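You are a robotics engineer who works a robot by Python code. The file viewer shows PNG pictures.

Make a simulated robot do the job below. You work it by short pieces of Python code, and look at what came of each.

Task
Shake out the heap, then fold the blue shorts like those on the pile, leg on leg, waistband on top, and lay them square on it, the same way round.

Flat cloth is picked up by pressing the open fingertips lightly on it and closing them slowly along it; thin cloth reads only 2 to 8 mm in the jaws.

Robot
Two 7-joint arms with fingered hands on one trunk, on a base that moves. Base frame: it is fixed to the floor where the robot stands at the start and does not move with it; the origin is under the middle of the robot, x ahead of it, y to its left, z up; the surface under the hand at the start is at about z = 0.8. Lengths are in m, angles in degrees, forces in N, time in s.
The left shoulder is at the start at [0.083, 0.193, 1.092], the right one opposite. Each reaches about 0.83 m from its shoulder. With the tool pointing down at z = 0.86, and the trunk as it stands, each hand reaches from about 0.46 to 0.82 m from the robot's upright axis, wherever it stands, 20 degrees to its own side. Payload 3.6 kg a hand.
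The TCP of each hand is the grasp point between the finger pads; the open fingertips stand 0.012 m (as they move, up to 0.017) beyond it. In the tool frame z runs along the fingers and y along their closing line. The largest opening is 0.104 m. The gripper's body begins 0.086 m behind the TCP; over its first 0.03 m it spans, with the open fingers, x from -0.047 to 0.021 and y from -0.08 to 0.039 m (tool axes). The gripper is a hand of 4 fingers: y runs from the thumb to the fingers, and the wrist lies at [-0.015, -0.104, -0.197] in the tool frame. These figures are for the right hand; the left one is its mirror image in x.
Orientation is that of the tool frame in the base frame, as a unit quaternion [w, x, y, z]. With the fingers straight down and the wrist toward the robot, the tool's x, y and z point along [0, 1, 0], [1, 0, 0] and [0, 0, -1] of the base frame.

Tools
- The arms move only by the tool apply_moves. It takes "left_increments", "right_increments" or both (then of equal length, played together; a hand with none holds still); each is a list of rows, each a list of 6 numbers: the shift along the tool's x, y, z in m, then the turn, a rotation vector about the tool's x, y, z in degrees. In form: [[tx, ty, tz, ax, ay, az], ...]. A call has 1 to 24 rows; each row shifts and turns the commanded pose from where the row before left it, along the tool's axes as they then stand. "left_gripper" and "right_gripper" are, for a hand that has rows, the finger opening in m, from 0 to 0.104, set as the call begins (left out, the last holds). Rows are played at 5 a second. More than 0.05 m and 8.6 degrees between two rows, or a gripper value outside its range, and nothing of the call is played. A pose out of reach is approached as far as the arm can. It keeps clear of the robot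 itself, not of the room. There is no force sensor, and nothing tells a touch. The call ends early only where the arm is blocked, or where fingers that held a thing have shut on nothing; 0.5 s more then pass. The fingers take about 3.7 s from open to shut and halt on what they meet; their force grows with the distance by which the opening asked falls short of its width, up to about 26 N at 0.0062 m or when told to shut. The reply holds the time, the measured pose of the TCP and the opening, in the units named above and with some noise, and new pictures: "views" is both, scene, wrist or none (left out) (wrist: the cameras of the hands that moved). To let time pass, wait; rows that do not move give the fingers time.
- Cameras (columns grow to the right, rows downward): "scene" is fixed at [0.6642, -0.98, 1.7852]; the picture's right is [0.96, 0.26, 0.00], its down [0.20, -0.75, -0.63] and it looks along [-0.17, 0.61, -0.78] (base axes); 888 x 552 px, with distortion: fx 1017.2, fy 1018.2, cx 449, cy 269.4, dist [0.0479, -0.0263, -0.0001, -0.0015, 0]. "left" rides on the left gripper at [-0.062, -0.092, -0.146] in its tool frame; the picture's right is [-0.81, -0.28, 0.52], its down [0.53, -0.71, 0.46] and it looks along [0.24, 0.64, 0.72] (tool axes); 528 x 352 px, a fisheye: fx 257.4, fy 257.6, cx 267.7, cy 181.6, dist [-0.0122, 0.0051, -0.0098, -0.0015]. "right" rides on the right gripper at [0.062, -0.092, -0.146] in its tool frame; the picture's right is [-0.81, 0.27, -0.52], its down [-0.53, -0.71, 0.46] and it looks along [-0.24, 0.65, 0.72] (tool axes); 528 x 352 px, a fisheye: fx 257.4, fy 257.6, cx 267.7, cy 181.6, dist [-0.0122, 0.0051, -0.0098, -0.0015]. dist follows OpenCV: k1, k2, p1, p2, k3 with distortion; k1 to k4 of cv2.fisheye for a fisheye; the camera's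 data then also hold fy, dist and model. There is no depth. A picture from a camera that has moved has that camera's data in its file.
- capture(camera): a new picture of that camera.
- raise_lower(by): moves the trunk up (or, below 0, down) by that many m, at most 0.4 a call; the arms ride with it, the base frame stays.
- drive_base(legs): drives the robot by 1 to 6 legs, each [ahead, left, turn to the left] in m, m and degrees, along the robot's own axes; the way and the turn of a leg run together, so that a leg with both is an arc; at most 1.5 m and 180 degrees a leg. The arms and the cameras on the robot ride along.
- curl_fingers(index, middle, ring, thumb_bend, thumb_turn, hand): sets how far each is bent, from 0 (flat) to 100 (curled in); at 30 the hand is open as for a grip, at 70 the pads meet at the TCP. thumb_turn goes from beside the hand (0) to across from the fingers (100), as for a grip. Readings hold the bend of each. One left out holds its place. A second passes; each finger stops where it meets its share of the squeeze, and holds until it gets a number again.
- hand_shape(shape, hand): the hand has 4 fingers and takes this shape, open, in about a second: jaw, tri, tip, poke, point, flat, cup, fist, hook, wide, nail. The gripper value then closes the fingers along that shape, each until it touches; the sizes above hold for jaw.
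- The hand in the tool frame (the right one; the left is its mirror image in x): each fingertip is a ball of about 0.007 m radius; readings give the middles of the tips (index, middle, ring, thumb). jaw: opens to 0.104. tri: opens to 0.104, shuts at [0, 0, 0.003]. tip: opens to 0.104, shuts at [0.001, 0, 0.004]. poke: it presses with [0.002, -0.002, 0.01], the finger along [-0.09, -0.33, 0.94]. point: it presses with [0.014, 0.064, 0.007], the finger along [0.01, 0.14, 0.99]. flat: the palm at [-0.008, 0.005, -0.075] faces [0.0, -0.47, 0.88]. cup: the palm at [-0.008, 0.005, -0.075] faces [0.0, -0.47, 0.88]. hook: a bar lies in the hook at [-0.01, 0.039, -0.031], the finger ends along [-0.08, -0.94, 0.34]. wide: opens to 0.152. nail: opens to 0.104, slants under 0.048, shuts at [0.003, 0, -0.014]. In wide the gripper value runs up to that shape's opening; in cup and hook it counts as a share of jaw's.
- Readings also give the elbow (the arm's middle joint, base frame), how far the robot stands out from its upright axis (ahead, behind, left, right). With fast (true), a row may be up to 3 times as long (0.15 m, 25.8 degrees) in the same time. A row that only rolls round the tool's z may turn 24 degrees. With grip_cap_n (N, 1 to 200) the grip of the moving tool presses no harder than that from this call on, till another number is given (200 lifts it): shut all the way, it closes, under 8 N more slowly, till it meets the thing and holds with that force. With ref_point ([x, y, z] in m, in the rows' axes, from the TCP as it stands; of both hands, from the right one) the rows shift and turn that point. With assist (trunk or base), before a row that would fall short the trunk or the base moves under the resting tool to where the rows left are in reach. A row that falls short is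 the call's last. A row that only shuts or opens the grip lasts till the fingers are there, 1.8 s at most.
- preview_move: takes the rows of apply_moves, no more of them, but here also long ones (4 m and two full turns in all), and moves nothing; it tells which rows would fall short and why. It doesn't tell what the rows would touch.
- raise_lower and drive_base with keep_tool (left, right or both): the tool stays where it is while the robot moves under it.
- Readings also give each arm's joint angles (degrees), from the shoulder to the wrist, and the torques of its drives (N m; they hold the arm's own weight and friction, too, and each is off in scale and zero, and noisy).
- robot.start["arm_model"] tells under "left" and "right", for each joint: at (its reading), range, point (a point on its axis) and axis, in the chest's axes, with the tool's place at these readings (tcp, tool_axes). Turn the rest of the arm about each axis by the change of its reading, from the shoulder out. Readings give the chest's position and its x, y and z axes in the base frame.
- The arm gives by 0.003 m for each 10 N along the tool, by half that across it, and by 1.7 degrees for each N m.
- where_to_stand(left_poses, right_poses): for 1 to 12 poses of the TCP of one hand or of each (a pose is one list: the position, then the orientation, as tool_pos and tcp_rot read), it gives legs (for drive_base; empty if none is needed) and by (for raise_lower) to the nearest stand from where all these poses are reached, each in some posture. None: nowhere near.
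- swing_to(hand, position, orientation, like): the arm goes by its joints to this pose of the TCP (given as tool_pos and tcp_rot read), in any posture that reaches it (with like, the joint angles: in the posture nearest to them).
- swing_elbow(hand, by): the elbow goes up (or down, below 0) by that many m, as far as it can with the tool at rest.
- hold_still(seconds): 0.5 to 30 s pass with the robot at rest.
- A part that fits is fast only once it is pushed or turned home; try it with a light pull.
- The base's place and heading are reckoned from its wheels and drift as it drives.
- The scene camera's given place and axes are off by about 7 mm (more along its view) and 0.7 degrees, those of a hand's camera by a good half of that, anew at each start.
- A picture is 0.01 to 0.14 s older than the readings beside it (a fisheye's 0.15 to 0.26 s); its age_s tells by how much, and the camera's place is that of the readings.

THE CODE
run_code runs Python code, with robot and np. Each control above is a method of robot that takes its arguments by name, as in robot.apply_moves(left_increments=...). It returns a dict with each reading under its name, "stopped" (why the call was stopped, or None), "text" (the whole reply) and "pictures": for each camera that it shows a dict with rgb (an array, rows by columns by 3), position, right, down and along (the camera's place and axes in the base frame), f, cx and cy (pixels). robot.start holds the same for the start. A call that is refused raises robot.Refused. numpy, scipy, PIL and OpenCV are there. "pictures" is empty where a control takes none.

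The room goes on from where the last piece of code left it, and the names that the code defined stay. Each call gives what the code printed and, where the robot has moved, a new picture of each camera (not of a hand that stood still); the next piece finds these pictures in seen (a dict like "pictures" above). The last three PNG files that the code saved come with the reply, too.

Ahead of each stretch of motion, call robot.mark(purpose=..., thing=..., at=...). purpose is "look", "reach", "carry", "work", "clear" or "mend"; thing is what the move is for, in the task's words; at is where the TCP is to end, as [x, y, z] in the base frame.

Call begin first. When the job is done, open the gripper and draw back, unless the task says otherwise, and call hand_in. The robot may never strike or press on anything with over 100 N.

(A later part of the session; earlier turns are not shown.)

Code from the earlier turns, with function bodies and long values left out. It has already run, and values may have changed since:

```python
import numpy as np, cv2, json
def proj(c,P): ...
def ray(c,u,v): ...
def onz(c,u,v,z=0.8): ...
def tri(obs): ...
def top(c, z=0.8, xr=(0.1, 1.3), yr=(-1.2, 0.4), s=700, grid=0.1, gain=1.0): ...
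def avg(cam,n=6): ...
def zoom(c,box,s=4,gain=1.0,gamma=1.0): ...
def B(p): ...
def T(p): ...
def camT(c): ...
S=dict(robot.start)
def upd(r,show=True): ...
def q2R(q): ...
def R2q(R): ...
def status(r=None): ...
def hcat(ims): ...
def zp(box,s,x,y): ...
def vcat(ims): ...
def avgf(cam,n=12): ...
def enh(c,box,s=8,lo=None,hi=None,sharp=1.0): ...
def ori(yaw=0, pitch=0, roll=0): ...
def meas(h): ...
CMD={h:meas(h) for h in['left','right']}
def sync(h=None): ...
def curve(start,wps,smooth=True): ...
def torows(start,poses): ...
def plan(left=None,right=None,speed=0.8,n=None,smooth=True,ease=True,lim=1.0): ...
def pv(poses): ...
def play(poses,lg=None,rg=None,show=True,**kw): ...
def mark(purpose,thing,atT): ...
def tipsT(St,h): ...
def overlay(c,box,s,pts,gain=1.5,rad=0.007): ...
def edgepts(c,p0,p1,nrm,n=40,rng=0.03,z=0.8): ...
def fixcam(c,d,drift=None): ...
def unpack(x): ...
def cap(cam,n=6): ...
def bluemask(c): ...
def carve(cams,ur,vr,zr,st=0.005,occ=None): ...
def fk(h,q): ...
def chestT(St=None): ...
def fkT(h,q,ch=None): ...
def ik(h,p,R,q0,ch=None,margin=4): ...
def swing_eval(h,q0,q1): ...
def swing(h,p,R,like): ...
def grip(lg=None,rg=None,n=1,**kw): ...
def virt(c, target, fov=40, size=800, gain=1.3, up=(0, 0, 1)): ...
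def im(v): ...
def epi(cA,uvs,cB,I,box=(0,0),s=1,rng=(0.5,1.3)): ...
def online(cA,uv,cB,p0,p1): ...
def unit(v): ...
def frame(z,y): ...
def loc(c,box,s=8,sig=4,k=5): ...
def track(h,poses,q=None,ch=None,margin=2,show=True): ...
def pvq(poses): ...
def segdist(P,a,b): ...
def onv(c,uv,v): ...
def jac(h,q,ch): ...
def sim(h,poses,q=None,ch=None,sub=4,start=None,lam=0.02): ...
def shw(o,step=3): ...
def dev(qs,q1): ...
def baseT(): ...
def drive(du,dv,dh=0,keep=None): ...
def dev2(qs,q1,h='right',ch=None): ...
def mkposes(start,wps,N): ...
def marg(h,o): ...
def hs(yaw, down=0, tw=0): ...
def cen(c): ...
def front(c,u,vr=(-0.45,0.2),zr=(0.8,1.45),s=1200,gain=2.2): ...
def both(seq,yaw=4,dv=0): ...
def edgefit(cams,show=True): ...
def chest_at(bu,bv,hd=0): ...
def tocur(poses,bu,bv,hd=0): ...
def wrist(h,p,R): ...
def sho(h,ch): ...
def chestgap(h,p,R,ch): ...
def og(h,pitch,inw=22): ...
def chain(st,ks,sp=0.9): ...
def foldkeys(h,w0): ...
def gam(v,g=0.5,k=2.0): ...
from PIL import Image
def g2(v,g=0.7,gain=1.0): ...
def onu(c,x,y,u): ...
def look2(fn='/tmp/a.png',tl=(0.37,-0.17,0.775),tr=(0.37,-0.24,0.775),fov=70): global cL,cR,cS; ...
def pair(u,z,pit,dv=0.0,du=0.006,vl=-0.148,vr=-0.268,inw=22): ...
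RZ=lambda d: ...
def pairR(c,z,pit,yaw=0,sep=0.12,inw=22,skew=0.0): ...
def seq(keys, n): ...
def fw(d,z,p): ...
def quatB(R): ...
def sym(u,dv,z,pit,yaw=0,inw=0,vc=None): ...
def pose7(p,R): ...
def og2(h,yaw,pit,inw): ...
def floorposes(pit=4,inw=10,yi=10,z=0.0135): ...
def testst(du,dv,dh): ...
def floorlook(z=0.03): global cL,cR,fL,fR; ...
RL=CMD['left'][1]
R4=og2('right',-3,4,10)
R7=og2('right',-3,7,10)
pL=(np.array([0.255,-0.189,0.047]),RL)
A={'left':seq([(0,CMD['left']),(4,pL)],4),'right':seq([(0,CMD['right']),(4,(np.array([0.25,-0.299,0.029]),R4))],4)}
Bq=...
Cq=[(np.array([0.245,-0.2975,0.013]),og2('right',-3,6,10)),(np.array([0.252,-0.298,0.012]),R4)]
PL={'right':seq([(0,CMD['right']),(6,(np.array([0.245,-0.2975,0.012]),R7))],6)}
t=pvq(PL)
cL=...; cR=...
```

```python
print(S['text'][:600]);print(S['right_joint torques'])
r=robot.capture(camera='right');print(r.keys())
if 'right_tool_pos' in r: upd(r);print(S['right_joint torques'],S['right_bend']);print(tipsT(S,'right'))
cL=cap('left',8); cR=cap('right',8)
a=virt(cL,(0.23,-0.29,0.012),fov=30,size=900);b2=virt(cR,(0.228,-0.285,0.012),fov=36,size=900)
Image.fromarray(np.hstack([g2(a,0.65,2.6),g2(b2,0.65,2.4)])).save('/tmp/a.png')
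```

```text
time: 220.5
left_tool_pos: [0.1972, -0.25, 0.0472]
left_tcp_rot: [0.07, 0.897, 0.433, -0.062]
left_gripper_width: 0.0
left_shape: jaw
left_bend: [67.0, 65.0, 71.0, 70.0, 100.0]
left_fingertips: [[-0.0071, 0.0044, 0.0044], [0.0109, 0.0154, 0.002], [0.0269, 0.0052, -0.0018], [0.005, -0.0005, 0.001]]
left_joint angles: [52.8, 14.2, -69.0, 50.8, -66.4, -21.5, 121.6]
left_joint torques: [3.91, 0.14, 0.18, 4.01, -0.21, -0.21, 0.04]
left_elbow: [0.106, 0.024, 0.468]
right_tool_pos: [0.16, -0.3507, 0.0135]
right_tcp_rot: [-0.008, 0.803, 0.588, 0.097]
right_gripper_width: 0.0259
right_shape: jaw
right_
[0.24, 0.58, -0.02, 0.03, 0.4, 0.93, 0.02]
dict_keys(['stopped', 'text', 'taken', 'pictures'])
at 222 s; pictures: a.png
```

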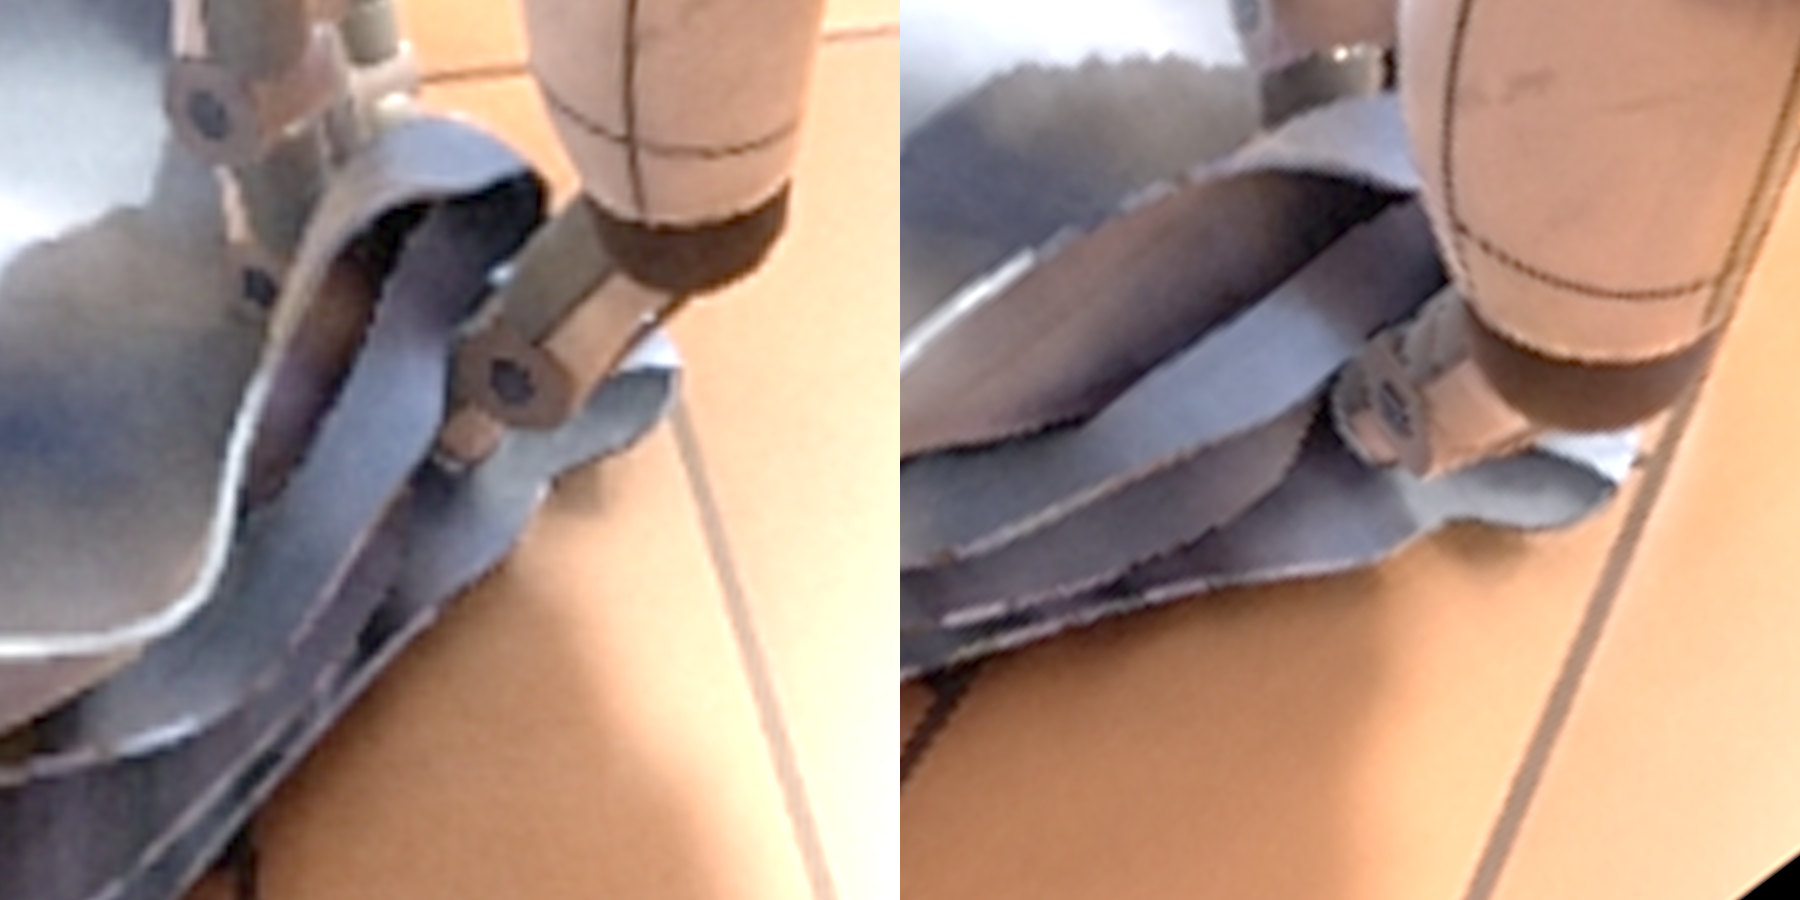

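```python
print(r['taken'])
sync('right')
p0,R0=CMD['right']
PL={'right':seq([(0,CMD['right']),(2,(p0+[0.001,0,0.002],R0)),(6,(p0+[0.002,0,0.002],R0))],6)}
mark('mend','fallen blue shorts: pinch both halves of the waistband',list(p0))
r=play(PL,rg=0.0);print(tipsT(S,'right'),S['right_bend'])
if not r['stopped']:
    PL=plan(left=[(np.array([0.262,-0.189,0.085]),RL)],right=[(np.array([0.248,-0.298,0.04]),R4),(np.array([0.25,-0.298,0.085]),R4)],speed=0.35)
    t=pvq(PL);print(t)
    if 'every row' in t:
        mark('mend','fallen blue shorts: lift by the waistband',[0.25,-0.298,0.085])
        play(PL);print(tipsT(S,'right'),S['right_bend'])
        floorlook(0.065)
```

```text
t 223.3 stopped None base [-0.1805, -0.109, -25.5] chest [-0.0451, -0.1735, 0.7902] trunk [-0.003, 0.533]
  left T pos [ 0.255 -0.19   0.047] y [ 0.92 -0.39  0.07] z [-0.   -0.18 -0.98] w 0.0 q [52.8, 14.2, -69.0, 50.8, -66.4, -21.5, 121.7]
  right T pos [ 0.246 -0.294  0.018] y [ 0.99 -0.05  0.09] z [ 0.1   0.17 -0.98] w 0.0 q [60.1, 8.9, -87.8, 30.3, -79.2, -27.9, 159.0]
  err right [-1.9  2.2  2.1] mm 0.8 deg
[[ 0.2489 -0.2876  0.0151]
 [ 0.2459 -0.3065  0.0115]
 [ 0.2557 -0.3223  0.0149]
 [ 0.2337 -0.2916  0.015 ]] [70.0, 72.0, 70.0, 65.0, 100.0]
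every row is in reach
t 224.9 stopped None base [-0.1805, -0.109, -25.5] chest [-0.0449, -0.1736, 0.7902] trunk [-0.003, 0.533]
  left T pos [ 0.262 -0.19   0.085] y [ 0.92 -0.39  0.07] z [-0.   -0.18 -0.98] w 0.0 q [53.0, 21.5, -71.1, 67.1, -45.9, -27.1, 102.8]
  right T pos [ 0.248 -0.298  0.086] y [ 1.   -0.05  0.05] z [ 0.06  0.18 -0.98] w 0.0 q [58.0, 27.0, -80.4, 69.6, -43.6, -32.5, 114.6]
  err left [-0.1 -0.7 -0.4] mm 0.2 deg
  err right [-2.1 -0.4  1.2] mm 1.0 deg
[[ 0.2503 -0.2918  0.0837]
 [ 0.2471 -0.3106  0.08  ]
 [ 0.2537 -0.3255  0.0833]
 [ 0.235  -0.2961  0.0825]] [69.0, 72.0, 71.0, 66.0, 100.0]
at 225 s; pictures: scene, right, left, a.png
```

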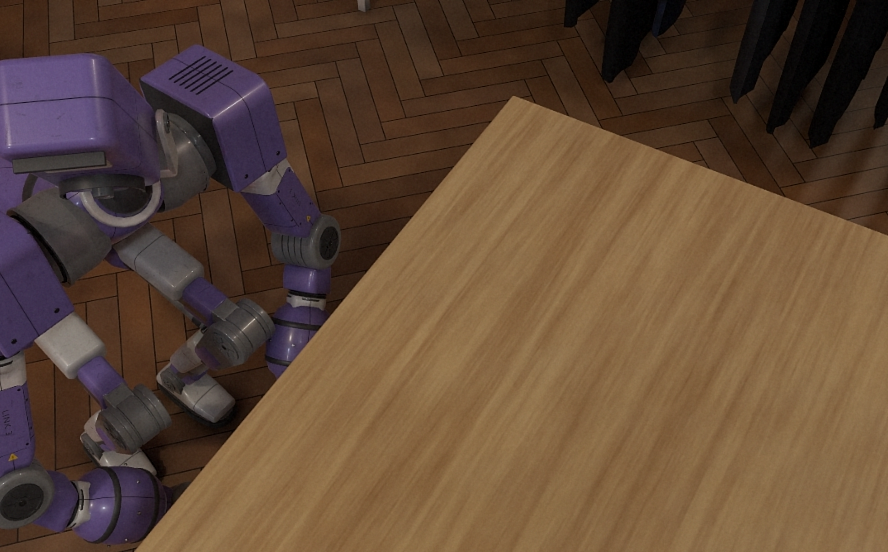

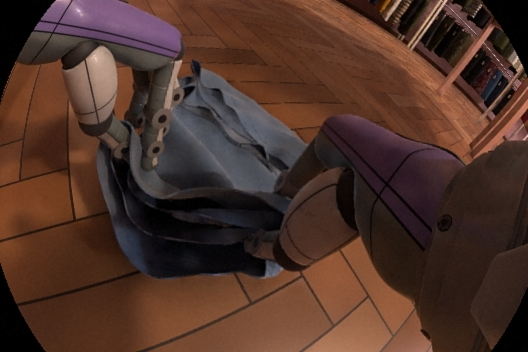

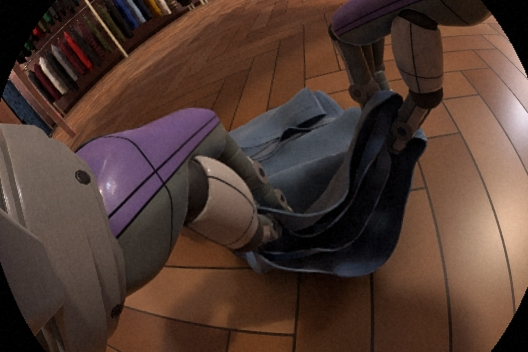

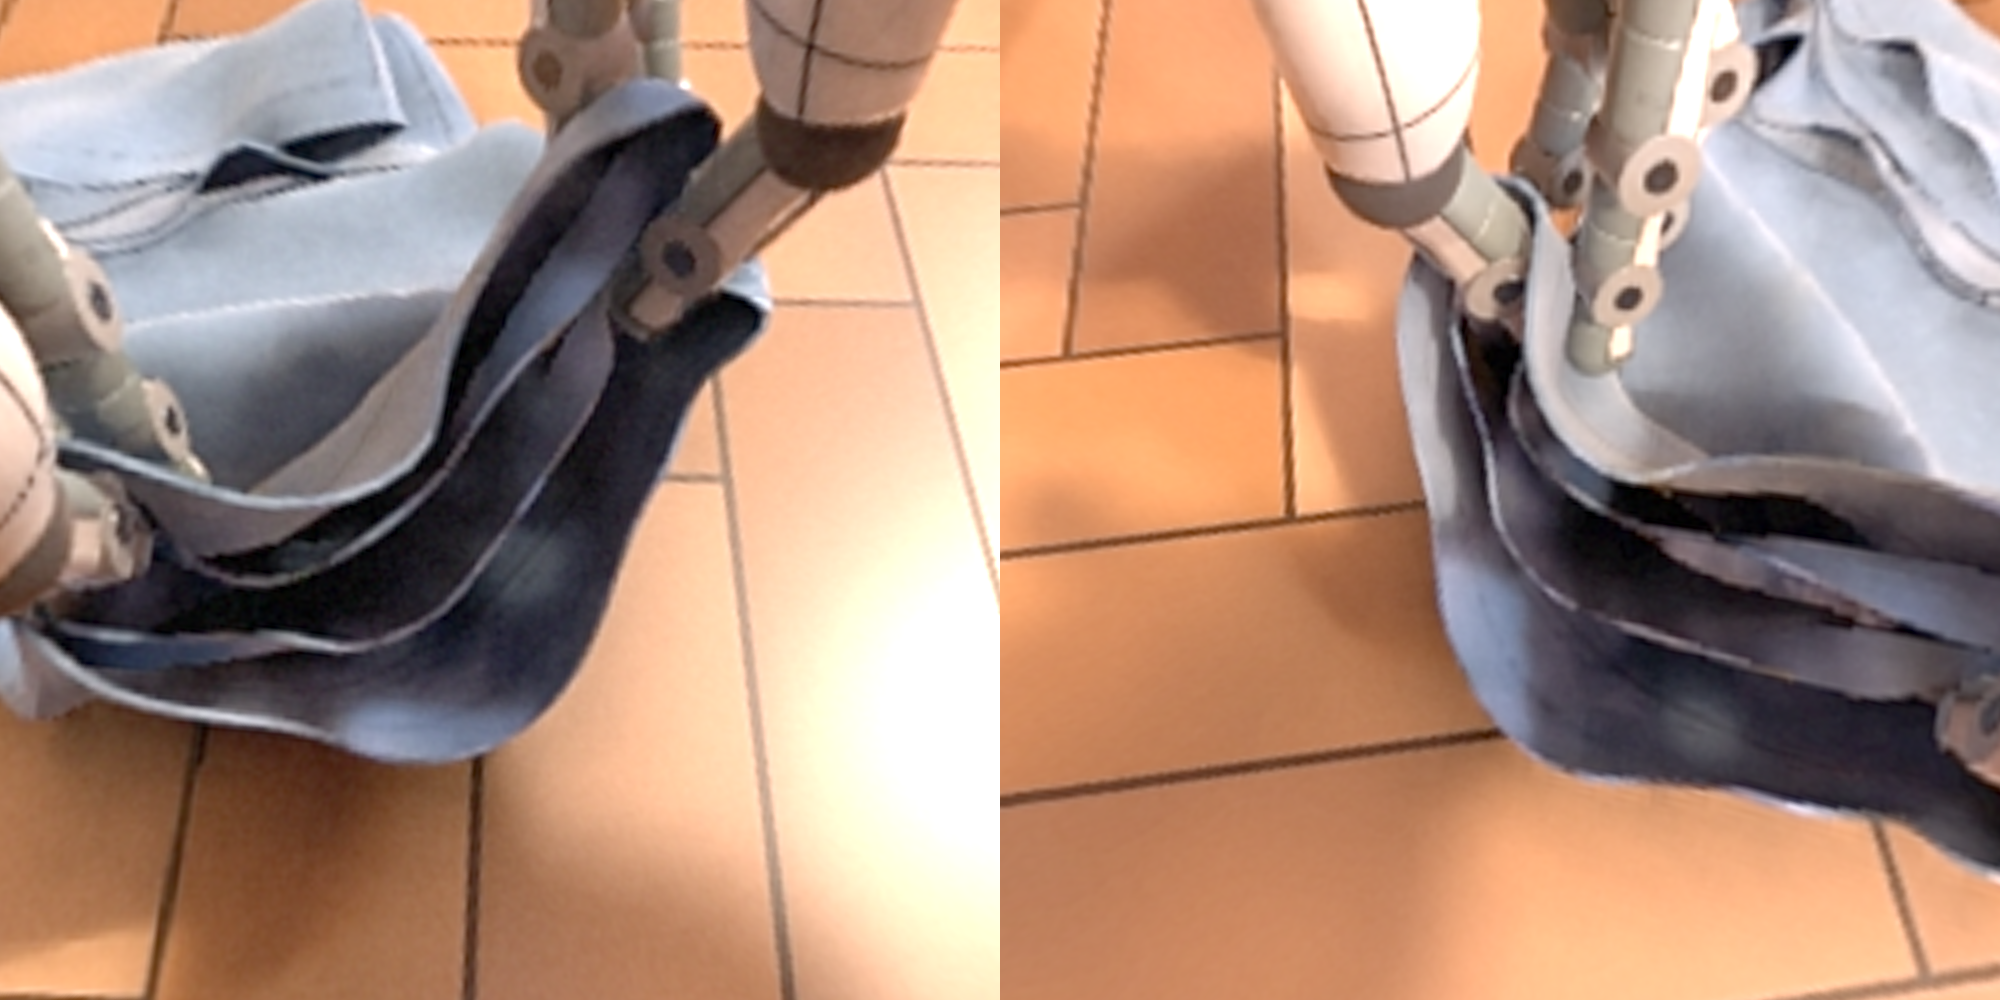

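```python
sync('right')
def pairG(c,z,pit,yaw=0,sep=0.125,inw=10,yi=8,skew=0.0):
    e2=RZ(yaw+skew)@np.array([0,1,0.]);c=np.array([c[0],c[1],z])
    return (c+e2*sep/2,RZ(yaw)@ori(0,pit)@ori().T@RZ(-yi)@og('left',0,inw)),(c-e2*sep/2,RZ(yaw)@ori(0,pit)@ori().T@RZ(yi)@og('right',0,inw))
k=pairG((0.27,-0.24),0.21,8,-11,sep=0.122)
PL=plan(left=[k[0]],right=[k[1]],speed=0.6)
t=pvq(PL);print(t,len(PL['left']))
if 'every row' in t:
    mark('mend','fallen blue shorts: lift them off the floor',[0.27,-0.24,0.53])
    play(PL)
    r=upd(robot.raise_lower(by=0.319));sync()
    print(S['trunk travel left (down, up)'],S['stands out'])
    cS=cap('scene',3);cL=cap('left',6); cR=cap('right',6)
```

```text
every row is in reach 6
t 226.8 stopped None base [-0.1805, -0.109, -25.5] chest [-0.0449, -0.1736, 0.7903] trunk [-0.003, 0.533]
  left T pos [ 0.282 -0.181  0.21 ] y [ 0.94 -0.33  0.14] z [ 0.08 -0.19 -0.98] w 0.0 q [53.9, 35.9, -72.2, 102.4, -30.2, -48.0, 88.2]
  right T pos [ 0.258 -0.3    0.21 ] y [ 0.99 -0.05  0.14] z [ 0.14  0.15 -0.98] w 0.0 q [61.3, 41.2, -82.7, 103.7, -31.4, -50.7, 99.7]
  err left [ 0.  -1.2 -0.2] mm 0.2 deg
  err right [ 0.1 -0.6 -0.4] mm 0.2 deg
t 231.2 stopped None base [-0.1805, -0.109, -25.5] chest [-0.1193, -0.1386, 1.102] trunk [-0.322, 0.214]
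  left T pos [ 0.282 -0.181  0.528] y [ 0.94 -0.33  0.14] z [ 0.08 -0.19 -0.98] w 0.0 q [27.8, 18.4, -37.0, 94.1, -10.4, -36.5, 43.0]
  right T pos [ 0.258 -0.3    0.528] y [ 0.99 -0.05  0.14] z [ 0.14  0.15 -0.98] w 0.0 q [28.8, 24.6, -40.1, 95.7, -11.5, -36.2, 51.5]
[-0.322, 0.214] [0.48, 0.28, 0.35, 0.38]
at 233 s; pictures: scene, right, left
```

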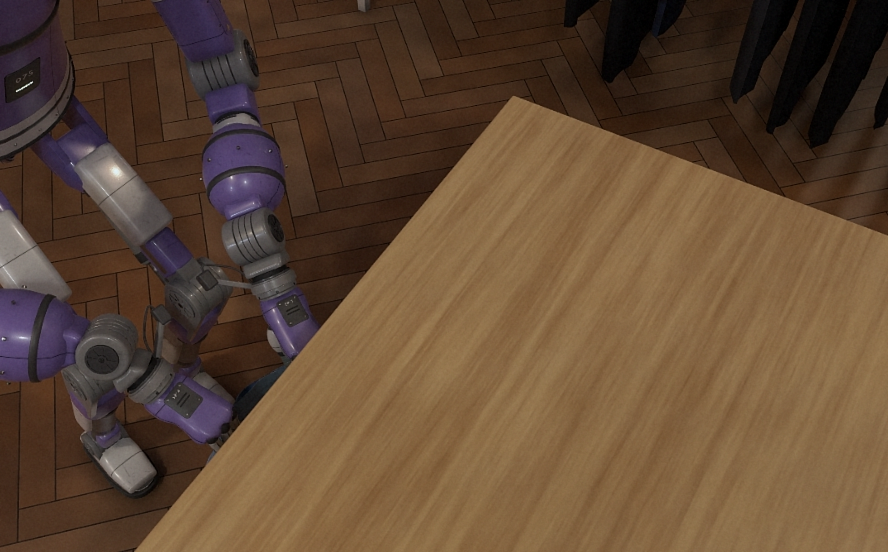

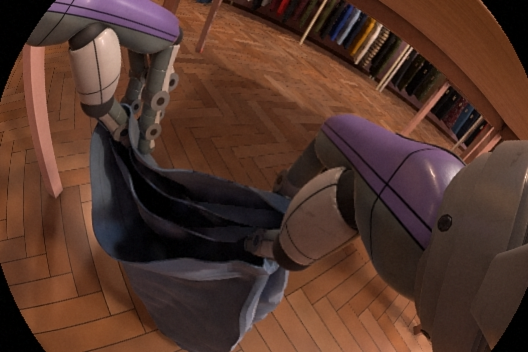

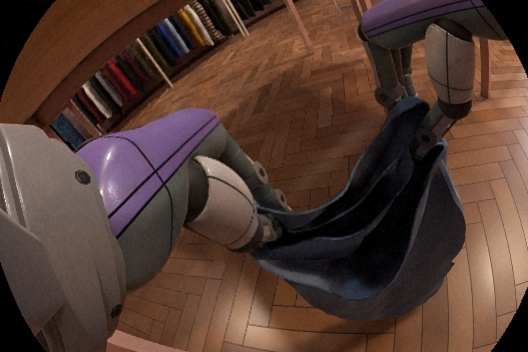

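```python
b1,h1=baseT();print(b1,h1)
nb=(-0.235,-0.215,0)
for zt,pt,ut in ((1.30,45,0.36),(1.30,38,0.36)):
    KK=[pairG((0.20,-0.22),0.66,28,0,sep=0.13),pairG((0.245,-0.22),0.84,36,0,sep=0.135),pairG((0.295,-0.22),1.04,32,0,sep=0.135),pairG((0.32,-0.22),1.19,38,0,sep=0.135),pairG((ut,-0.22),zt,pt,0,sep=0.135)]
    P2={h:mkposes(CMD[h],tocur([k[i] for k in KK],*nb),22) for i,h in enumerate(('left','right'))}
    print(pvq(P2)[:400])
    for h in P2:
        o=sim(h,P2[h],lam=0.01,sub=3);print('  ',h,marg(h,o));shw(o,4)
for p in ((0.36,-0.22,1.3),(0.36,-0.22,0.85),(0.6,-0.22,1.27),(0.6,-0.22,0.82),(0.5,-0.35,1.0)): print(p,proj(cS,np.array(p)))
```

```text
[-0.1456 -0.1525] -10.3
every row is in reach
   left (np.float64(1.0), 4)
0 [ 26.  19. -36.  98. -13. -37.  44.] 0.0 0.0 [-0.03  0.11  0.79]
4 [ 18.  22. -31. 124. -24. -39.  43.] 0.0 0.0 [-0.06  0.13  0.8 ]
8 [ 33.  23. -30. 140. -12. -61.  34.] 0.0 0.0 [0.02 0.12 0.8 ]
12 [ 66.  14. -24. 141.   8. -96.  28.] 0.0 0.0 [0.17 0.05 0.85]
16 [  94.    7.  -19.  128.   16. -110.   26.] 0.0 0.0 [0.26 0.   0.96]
20 [ 115.    4.  -16.  107.   18. -103.   21.] 0.0 0.0 [ 0.28 -0.02  1.08]
21 [ 118.    4.  -16.  103.   18. -101.   20.] 0.0 0.0 [ 0.28 -0.02  1.09]
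   right (np.float64(0.0), 4)
0 [ 27.  25. -39. 100. -15. -37.  52.] 0.0 0.0 [-0.13 -0.47  0.8 ]
4 [ 20.  27. -34. 124. -27. -41.  51.] 0.0 0.0 [-0.16 -0.48  0.81]
8 [ 35.  30. -33. 140. -13. -62.  42.] 0.0 0.0 [-0.09 -0.5   0.81]
12 [ 68.  22. -26. 141.  12. -94.  35.] 0.0 0.0 [ 0.07 -0.49  0.86]
16 [  96.   14.  -21.  129.   22. -108.   32.] 0.0 0.0 [ 0.17 -0.47  0.98]
20 [ 117.   11.  -20.  107.   24. -102.   25.] 0.0 0.0 [ 0.2  -0.46  1.08]
21 [ 119.   10.  -20.  104.   23. -100.   24.] 0.0 0.0 [ 0.2  -0.46  1.1 ]
every row is in reach
   left (np.float64(1.0), 4)
0 [ 26.  19. -36.  98. -13. -37.  44.] 0.0 0.0 [-0.03  0.11  0.79]
4 [ 18.  22. -31. 124. -24. -39.  43.] 0.0 0.0 [-0.06  0.13  0.8 ]
8 [ 33.  23. -30. 140. -12. -61.  34.] 0.0 0.0 [0.02 0.12 0.8 ]
12 [ 66.  14. -24. 141.   8. -96.  28.] 0.0 0.0 [0.17 0.05 0.85]
16 [  94.    7.  -19.  128.   16. -110.   26.] 0.0 0.0 [0.26 0.   0.96]
20 [ 119.    3.  -15.  102.   20. -107.   21.] 0.0 0.0 [ 0.28 -0.02  1.1 ]
21 [ 122.    3.  -15.   97.   20. -106.   20.] 0.0 0.0 [ 0.28 -0.03  1.11]
   right (np.float64(0.0), 4)
0 [ 27.  25. -39. 100. -15. -37.  52.] 0.0 0.0 [-0.13 -0.47  0.8 ]
4 [ 20.  27. -34. 124. -27. -41.  51.] 0.0 0.0 [-0.16 -0.48  0.81]
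8 [ 35.  30. -33. 140. -13. -62.  42.] 0.0 0.0 [-0.09 -0.5   0.81]
12 [ 68.  22. -26. 141.  12. -94.  35.] 0.0 0.0 [ 0.07 -0.49  0.86]
16 [  96.   14.  -21.  129.   22. -108.   32.] 0.0 0.0 [ 0.17 -0.47  0.98]
20 [ 120.   10.  -19.  102.   26. -106.   25.] 0.0 0.0 [ 0.2  -0.45  1.1 ]
21 [ 123.    9.  -19.   98.   26. -104.   24.] 0.0 0.0 [ 0.2  -0.45  1.12]
(0.36, -0.22, 1.3) [234.6585 -61.4306]
(0.36, -0.22, 0.85) [299.1274 279.9016]
(0.6, -0.22, 1.27) [486.2963  62.5551]
(0.6, -0.22, 0.82) [476.2862 381.2187]
(0.5, -0.35, 1.0) [319.8277 330.8324]
at 235 s; pictures: scene
```

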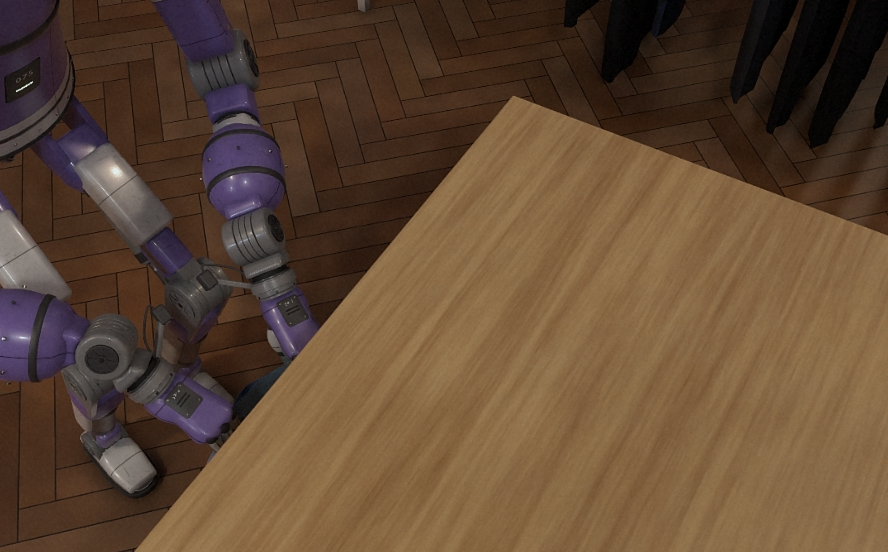

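```python
mark('mend','fallen blue shorts: bring them back over the table',[0.37,-0.22,1.30])
drive(nb[0]-b1[0],nb[1]-b1[1],-h1)
bu0,bv0=baseT()[0]
KK=[pairG((0.215,-0.22),0.66,28,0,sep=0.13),pairG((0.26,-0.22),0.84,36,0,sep=0.135),pairG((0.305,-0.22),1.04,34,0,sep=0.135),pairG((0.325,-0.22),1.19,39,0,sep=0.135),pairG((0.36,-0.22),1.30,42,0,sep=0.135)]
PL=plan(left=[k[0] for k in KK],right=[k[1] for k in KK],speed=0.85)
t=pvq(PL);print(t,len(PL['left']))
if 'every row' in t:
    play(PL)
```

```text
t 236.7 stopped None base [-0.2841, -0.1487, -15.0] chest [-0.2183, -0.1647, 1.1019] trunk [-0.322, 0.214]
  left T pos [ 0.19  -0.169  0.529] y [ 0.98 -0.15  0.14] z [ 0.11 -0.17 -0.98] w 0.0 q [27.8, 18.5, -36.9, 94.2, -10.4, -36.5, 43.1]
  right T pos [ 0.188 -0.29   0.528] y [0.98 0.13 0.14] z [ 0.12  0.17 -0.98] w 0.0 q [28.9, 24.6, -40.1, 95.6, -11.5, -36.2, 51.6]
base T (array([-0.2352, -0.218 ]), np.float64(0.1999999999999993))
every row is in reach 20
t 241.3 stopped None base [-0.2842, -0.1488, -15.0] chest [-0.2181, -0.1648, 1.101] trunk [-0.322, 0.214]
  left T pos [ 0.358 -0.155  1.3  ] y [ 0.74 -0.14  0.66] z [ 0.64 -0.18 -0.75] w 0.0 q [122.7, 11.6, -23.7, 100.8, 27.5, -100.0, 28.7]
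  right T pos [ 0.359 -0.285  1.299] y [0.74 0.14 0.66] z [ 0.64  0.17 -0.75] w 0.0 q [122.2, 12.2, -22.8, 101.2, 27.8, -100.2, 27.5]
  err left [-1.6 -2.3  0.2] mm 0.3 deg
  err right [-1.1  2.6 -0.7] mm 0.3 deg
at 241 s; pictures: scene, right, left
```

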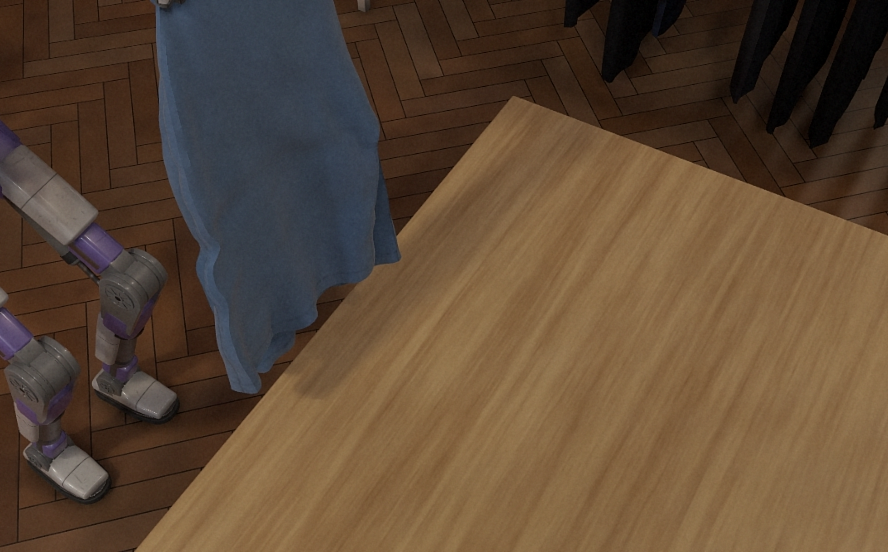

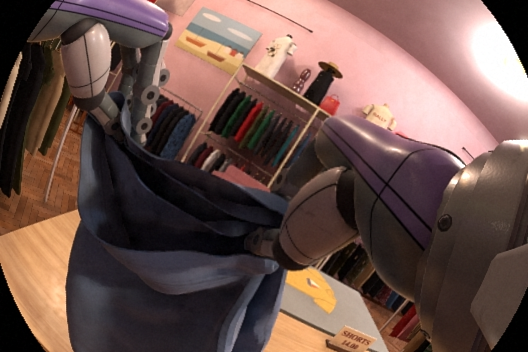

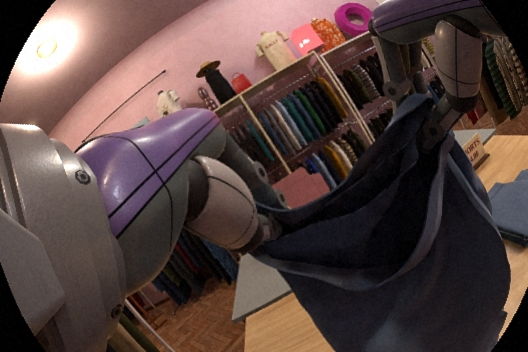

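```python
cS=cap('scene',4);cL=cap('left',8); cR=cap('right',8)
fL=virt(cL,(0.35,-0.23,1.25),fov=75,size=1000);fR=virt(cR,(0.35,-0.21,1.25),fov=75,size=1000)
Image.fromarray(np.hstack([g2(fL,0.6,2.0),g2(fR,0.6,1.8)])).save('/tmp/a.png')
front(cS,0.36,(-0.45,-0.0),(0.8,1.3),1800,2.2).save('/tmp/f.png')
zoom(cS,(140,0,420,410),3,2.0).save('/tmp/z.png')
```

```text
at 244 s; pictures: a.png, f.png, z.png
```

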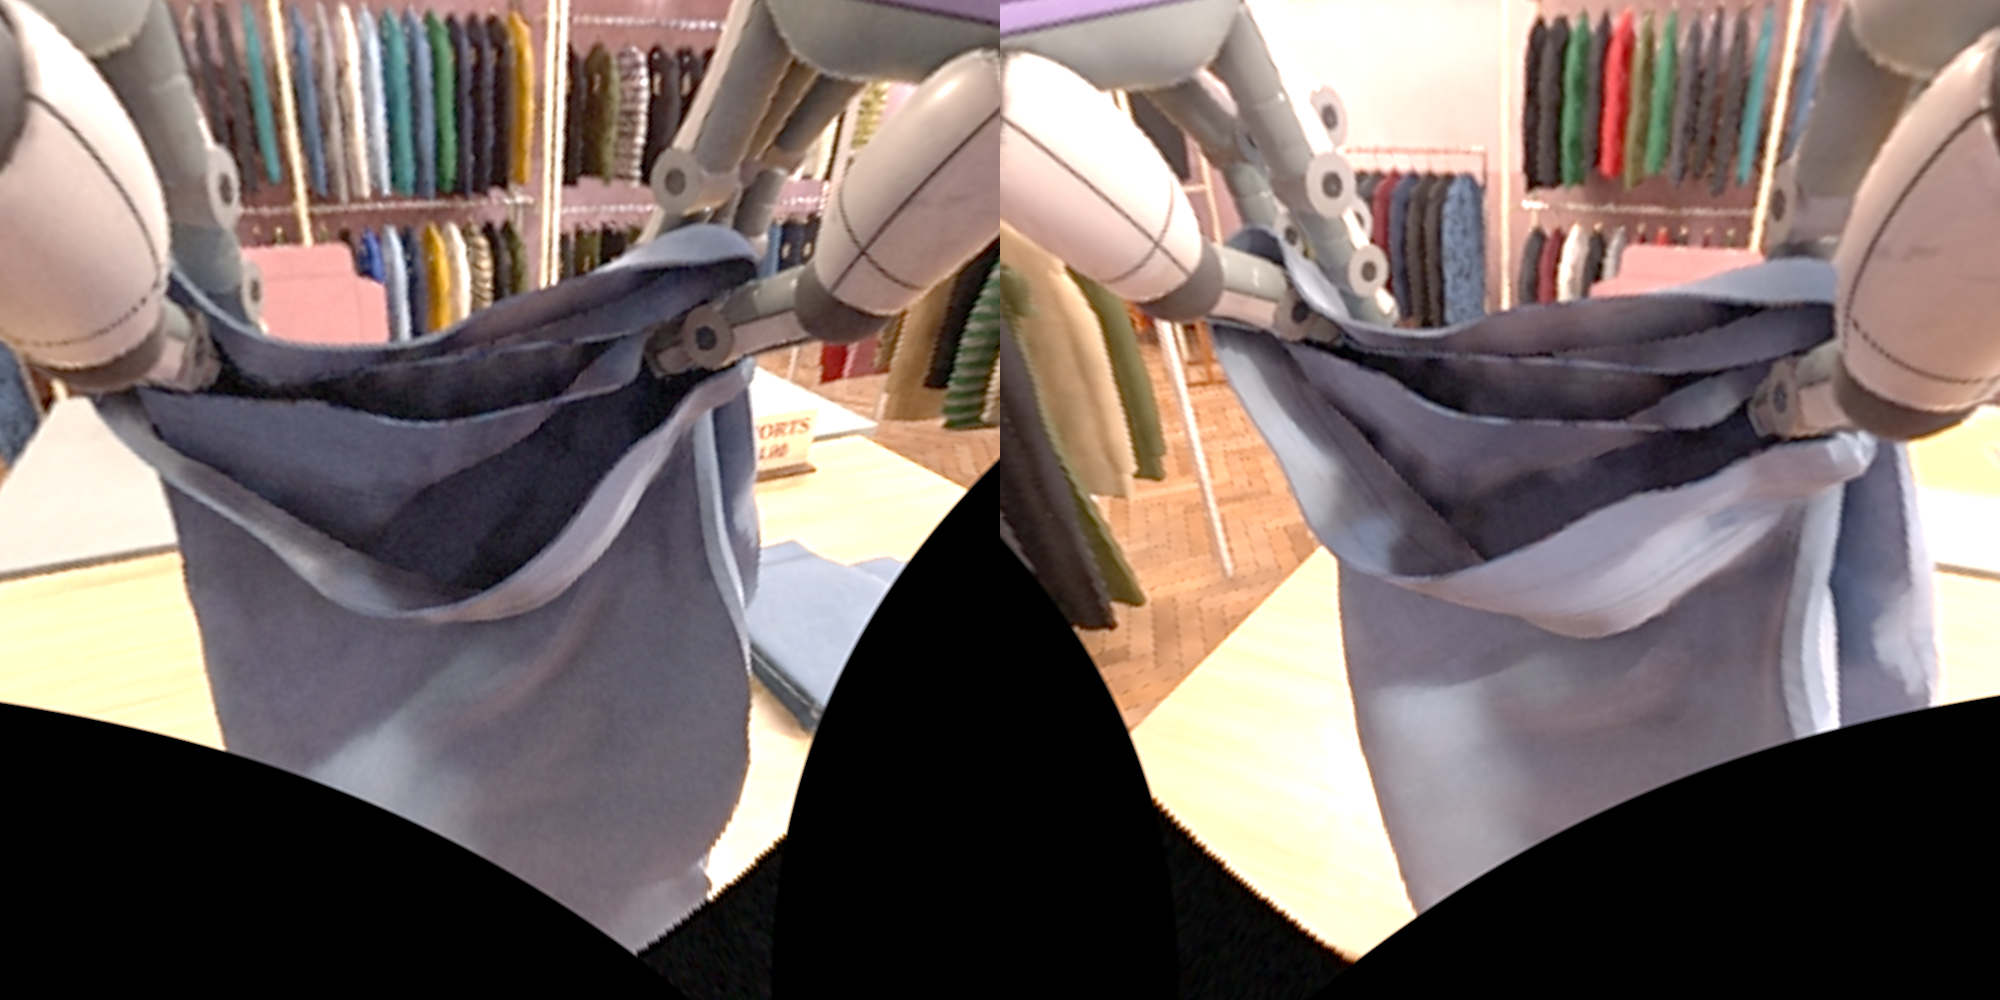

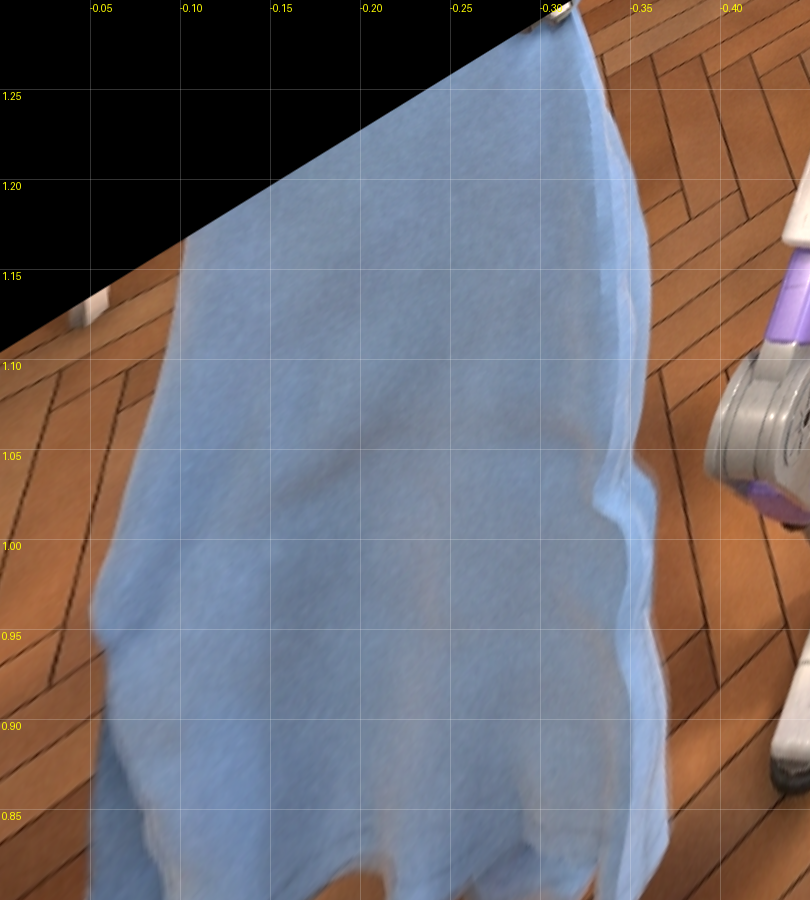

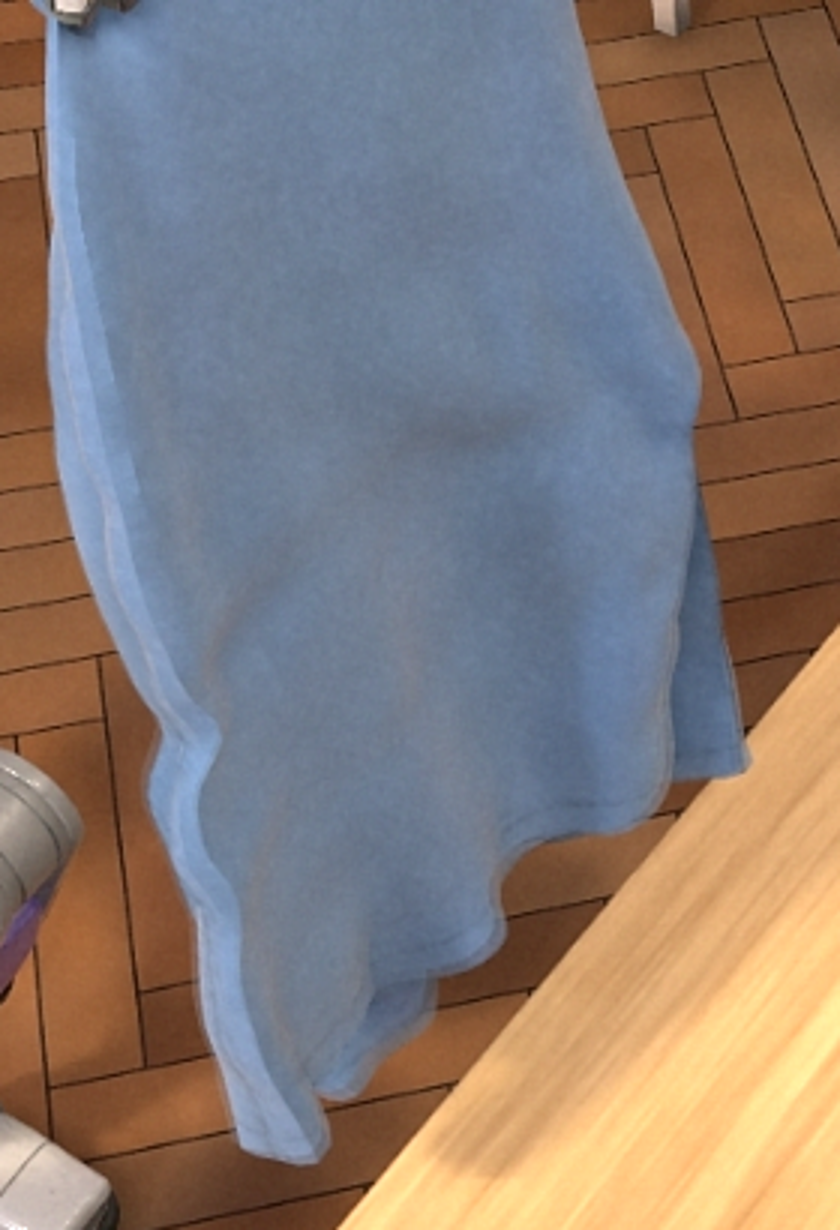

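```python
def plane(c,a,b):
    n=np.cross(ray(c,*a),ray(c,*b));n/=np.linalg.norm(n);return n,n@c['position']
def zs(x,y): return (140+x/3,y/3)
pl=[plane(fL,(172,520),(226,750)),plane(fR,(342,640),(418,912)),plane(cS,zs(575,0),zs(697,360))]
for z in (1.2,1.1,1.0):
    for idx in ((0,1),(0,2),(1,2)):
        A=np.array([pl[i][0][:2] for i in idx]);b=np.array([pl[i][1]-pl[i][0][2]*z for i in idx])
        print(z,idx,np.linalg.solve(A,b).round(3),end='  ')
    print()
for nm,xy in(('crotch',(697,385)),('inner hem far',(655,815)),('inner hem near',(745,770)),('outer hem a',(240,1150)),('outer hem b',(320,1160))):
    d=ray(cS,*zs(*xy));print(nm,[np.round(cS['position']+d*(u-cS['position'][0])/d[0],3).tolist() for u in(0.36,0.38,0.40)])
# reach test
for bu in (-0.13,-0.15):
    KK=[pairG((0.50,-0.21),1.30,48),pairG((0.645,-0.21),1.285,55),pairG((0.55,-0.21),1.23,48),pairG((0.44,-0.21),1.18,38),pairG((0.37,-0.21),1.14,34),pairG((0.36,-0.21),1.03,26),pairG((0.48,-0.21),0.965,14),pairG((0.55,-0.21),0.895,4),pairG((0.592,-0.21),0.834,-5),pairG((0.655,-0.21),0.835,15)]
    P2={h:chain(CMD[h],tocur([k[i] for k in KK],bu,bv0),0.95) for i,h in enumerate(('left','right'))}
    print(bu,len(P2['left']),pvq(P2)[:300])
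    for h in P2:
        o=sim(h,P2[h],lam=0.01,sub=3);print('  ',h,marg(h,o),min(x[0][3] for x in o).round(),min(x[0][5] for x in o).round(),round(max(x[1] for x in o),1))
```

```text
1.2 (0, 1) [ 0.358 -0.136]  1.2 (0, 2) [ 0.383 -0.132]  1.2 (1, 2) [ 0.373 -0.123]  
1.1 (0, 1) [ 0.382 -0.127]  1.1 (0, 2) [ 0.401 -0.124]  1.1 (1, 2) [ 0.394 -0.117]  
1.0 (0, 1) [ 0.406 -0.118]  1.0 (0, 2) [ 0.419 -0.116]  1.0 (1, 2) [ 0.414 -0.111]  
crotch [[0.36, -0.052, 0.956], [0.38, -0.079, 0.987], [0.4, -0.106, 1.017]]
inner hem far [[0.36, -0.109, 0.748], [0.38, -0.133, 0.787], [0.4, -0.158, 0.825]]
inner hem near [[0.36, -0.04, 0.708], [0.38, -0.067, 0.748], [0.4, -0.094, 0.788]]
outer hem a [[0.36, -0.372, 0.83], [0.38, -0.387, 0.865], [0.4, -0.402, 0.901]]
outer hem b [[0.36, -0.337, 0.777], [0.38, -0.354, 0.815], [0.4, -0.37, 0.852]]
-0.13 27 every row is in reach
   left (np.float64(0.0), 6) 50.0 -115.0 0.0
   right (np.float64(0.0), 6) 49.0 -115.0 0.0
-0.15 28 every row is in reach
   left (np.float64(2.0), 6) 37.0 -113.0 0.1
   right (np.float64(2.0), 6) 35.0 -113.0 0.1
at 244 s; pictures: scene
```

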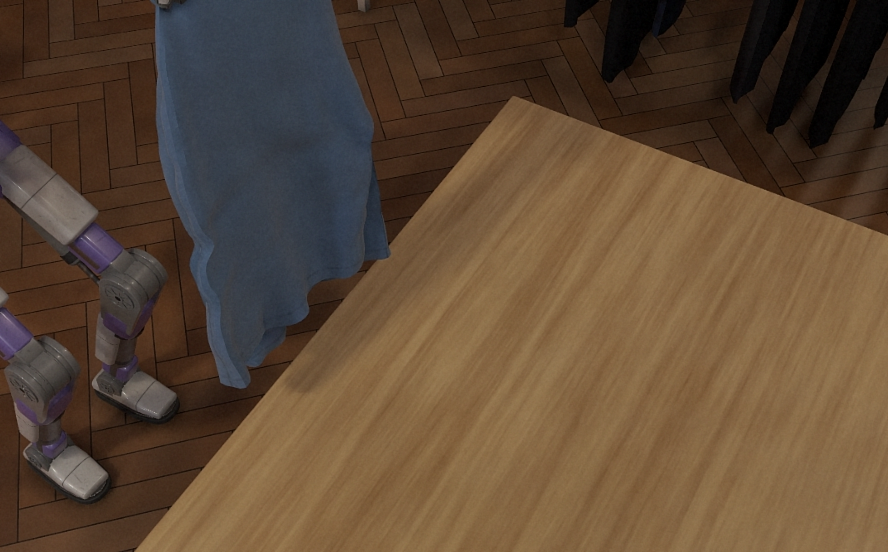

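```python
def pairH(c,z,pit,yaw=0,sep=0.128,dz=0.007,skew=0.0):
    a,b=pairG(c,z,pit,yaw,sep=sep,skew=skew)
    return (a[0]-[0,0,dz/2],a[1]),(b[0]+[0,0,dz/2],b[1])
mark('carry','blue shorts: trail the legs onto the table',[0.46,-0.145,1.19])
k=pairH((0.40,-0.215),1.315,44)
PL=plan(left=[k[0]],right=[k[1]],speed=0.6);play(PL,show=False)
drive(0.09,0);bu0,bv0=baseT()[0]
KK=[pairH((0.58,-0.21),1.32,52),pairH((0.655,-0.21),1.305,57),pairH((0.625,-0.21),1.265,54),pairH((0.55,-0.21),1.222,48),pairH((0.465,-0.21),1.185,41)]
PL=plan(left=[k[0] for k in KK],right=[k[1] for k in KK],speed=0.5)
t=pvq(PL);print(t,len(PL['left']))
if 'every row' in t:
    play(PL)
    cS=cap('scene',4)
    top(cS,0.806,(0.35,0.8),(-0.48,0.02),1800,0.05,1.5).save('/tmp/t.png')
```

```text
t 246.0 stopped None base [-0.1952, -0.1712, -15.2] chest [-0.1306, -0.1888, 1.1022] trunk [-0.322, 0.214]
  left T pos [ 0.49  -0.152  1.311] y [ 0.71 -0.14  0.69] z [ 0.67 -0.18 -0.72] w 0.0 q [123.8, 12.5, -25.7, 92.4, 27.6, -90.5, 26.1]
  right T pos [ 0.491 -0.279  1.317] y [0.71 0.14 0.69] z [ 0.66  0.17 -0.73] w 0.0 q [125.4, 12.8, -27.0, 91.1, 28.3, -90.2, 26.9]
base T (array([-0.1435, -0.2164]), np.float64(0.0))
every row is in reach 17
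t 250.1 stopped None base [-0.1948, -0.1713, -15.2] chest [-0.1311, -0.1886, 1.1024] trunk [-0.322, 0.214]
  left T pos [ 0.464 -0.147  1.183] y [ 0.74 -0.14  0.66] z [ 0.63 -0.18 -0.75] w 0.0 q [104.7, 21.0, -29.0, 115.1, 25.9, -91.2, 35.3]
  right T pos [ 0.464 -0.274  1.188] y [0.74 0.13 0.66] z [ 0.63  0.17 -0.75] w 0.0 q [106.9, 19.9, -31.2, 113.8, 25.1, -91.9, 37.0]
  err left [-1.2 -0.8  1.2] mm 0.6 deg
  err right [-0.7  0.  -0.3] mm 0.5 deg
at 251 s; pictures: scene, right, left, t.png
```

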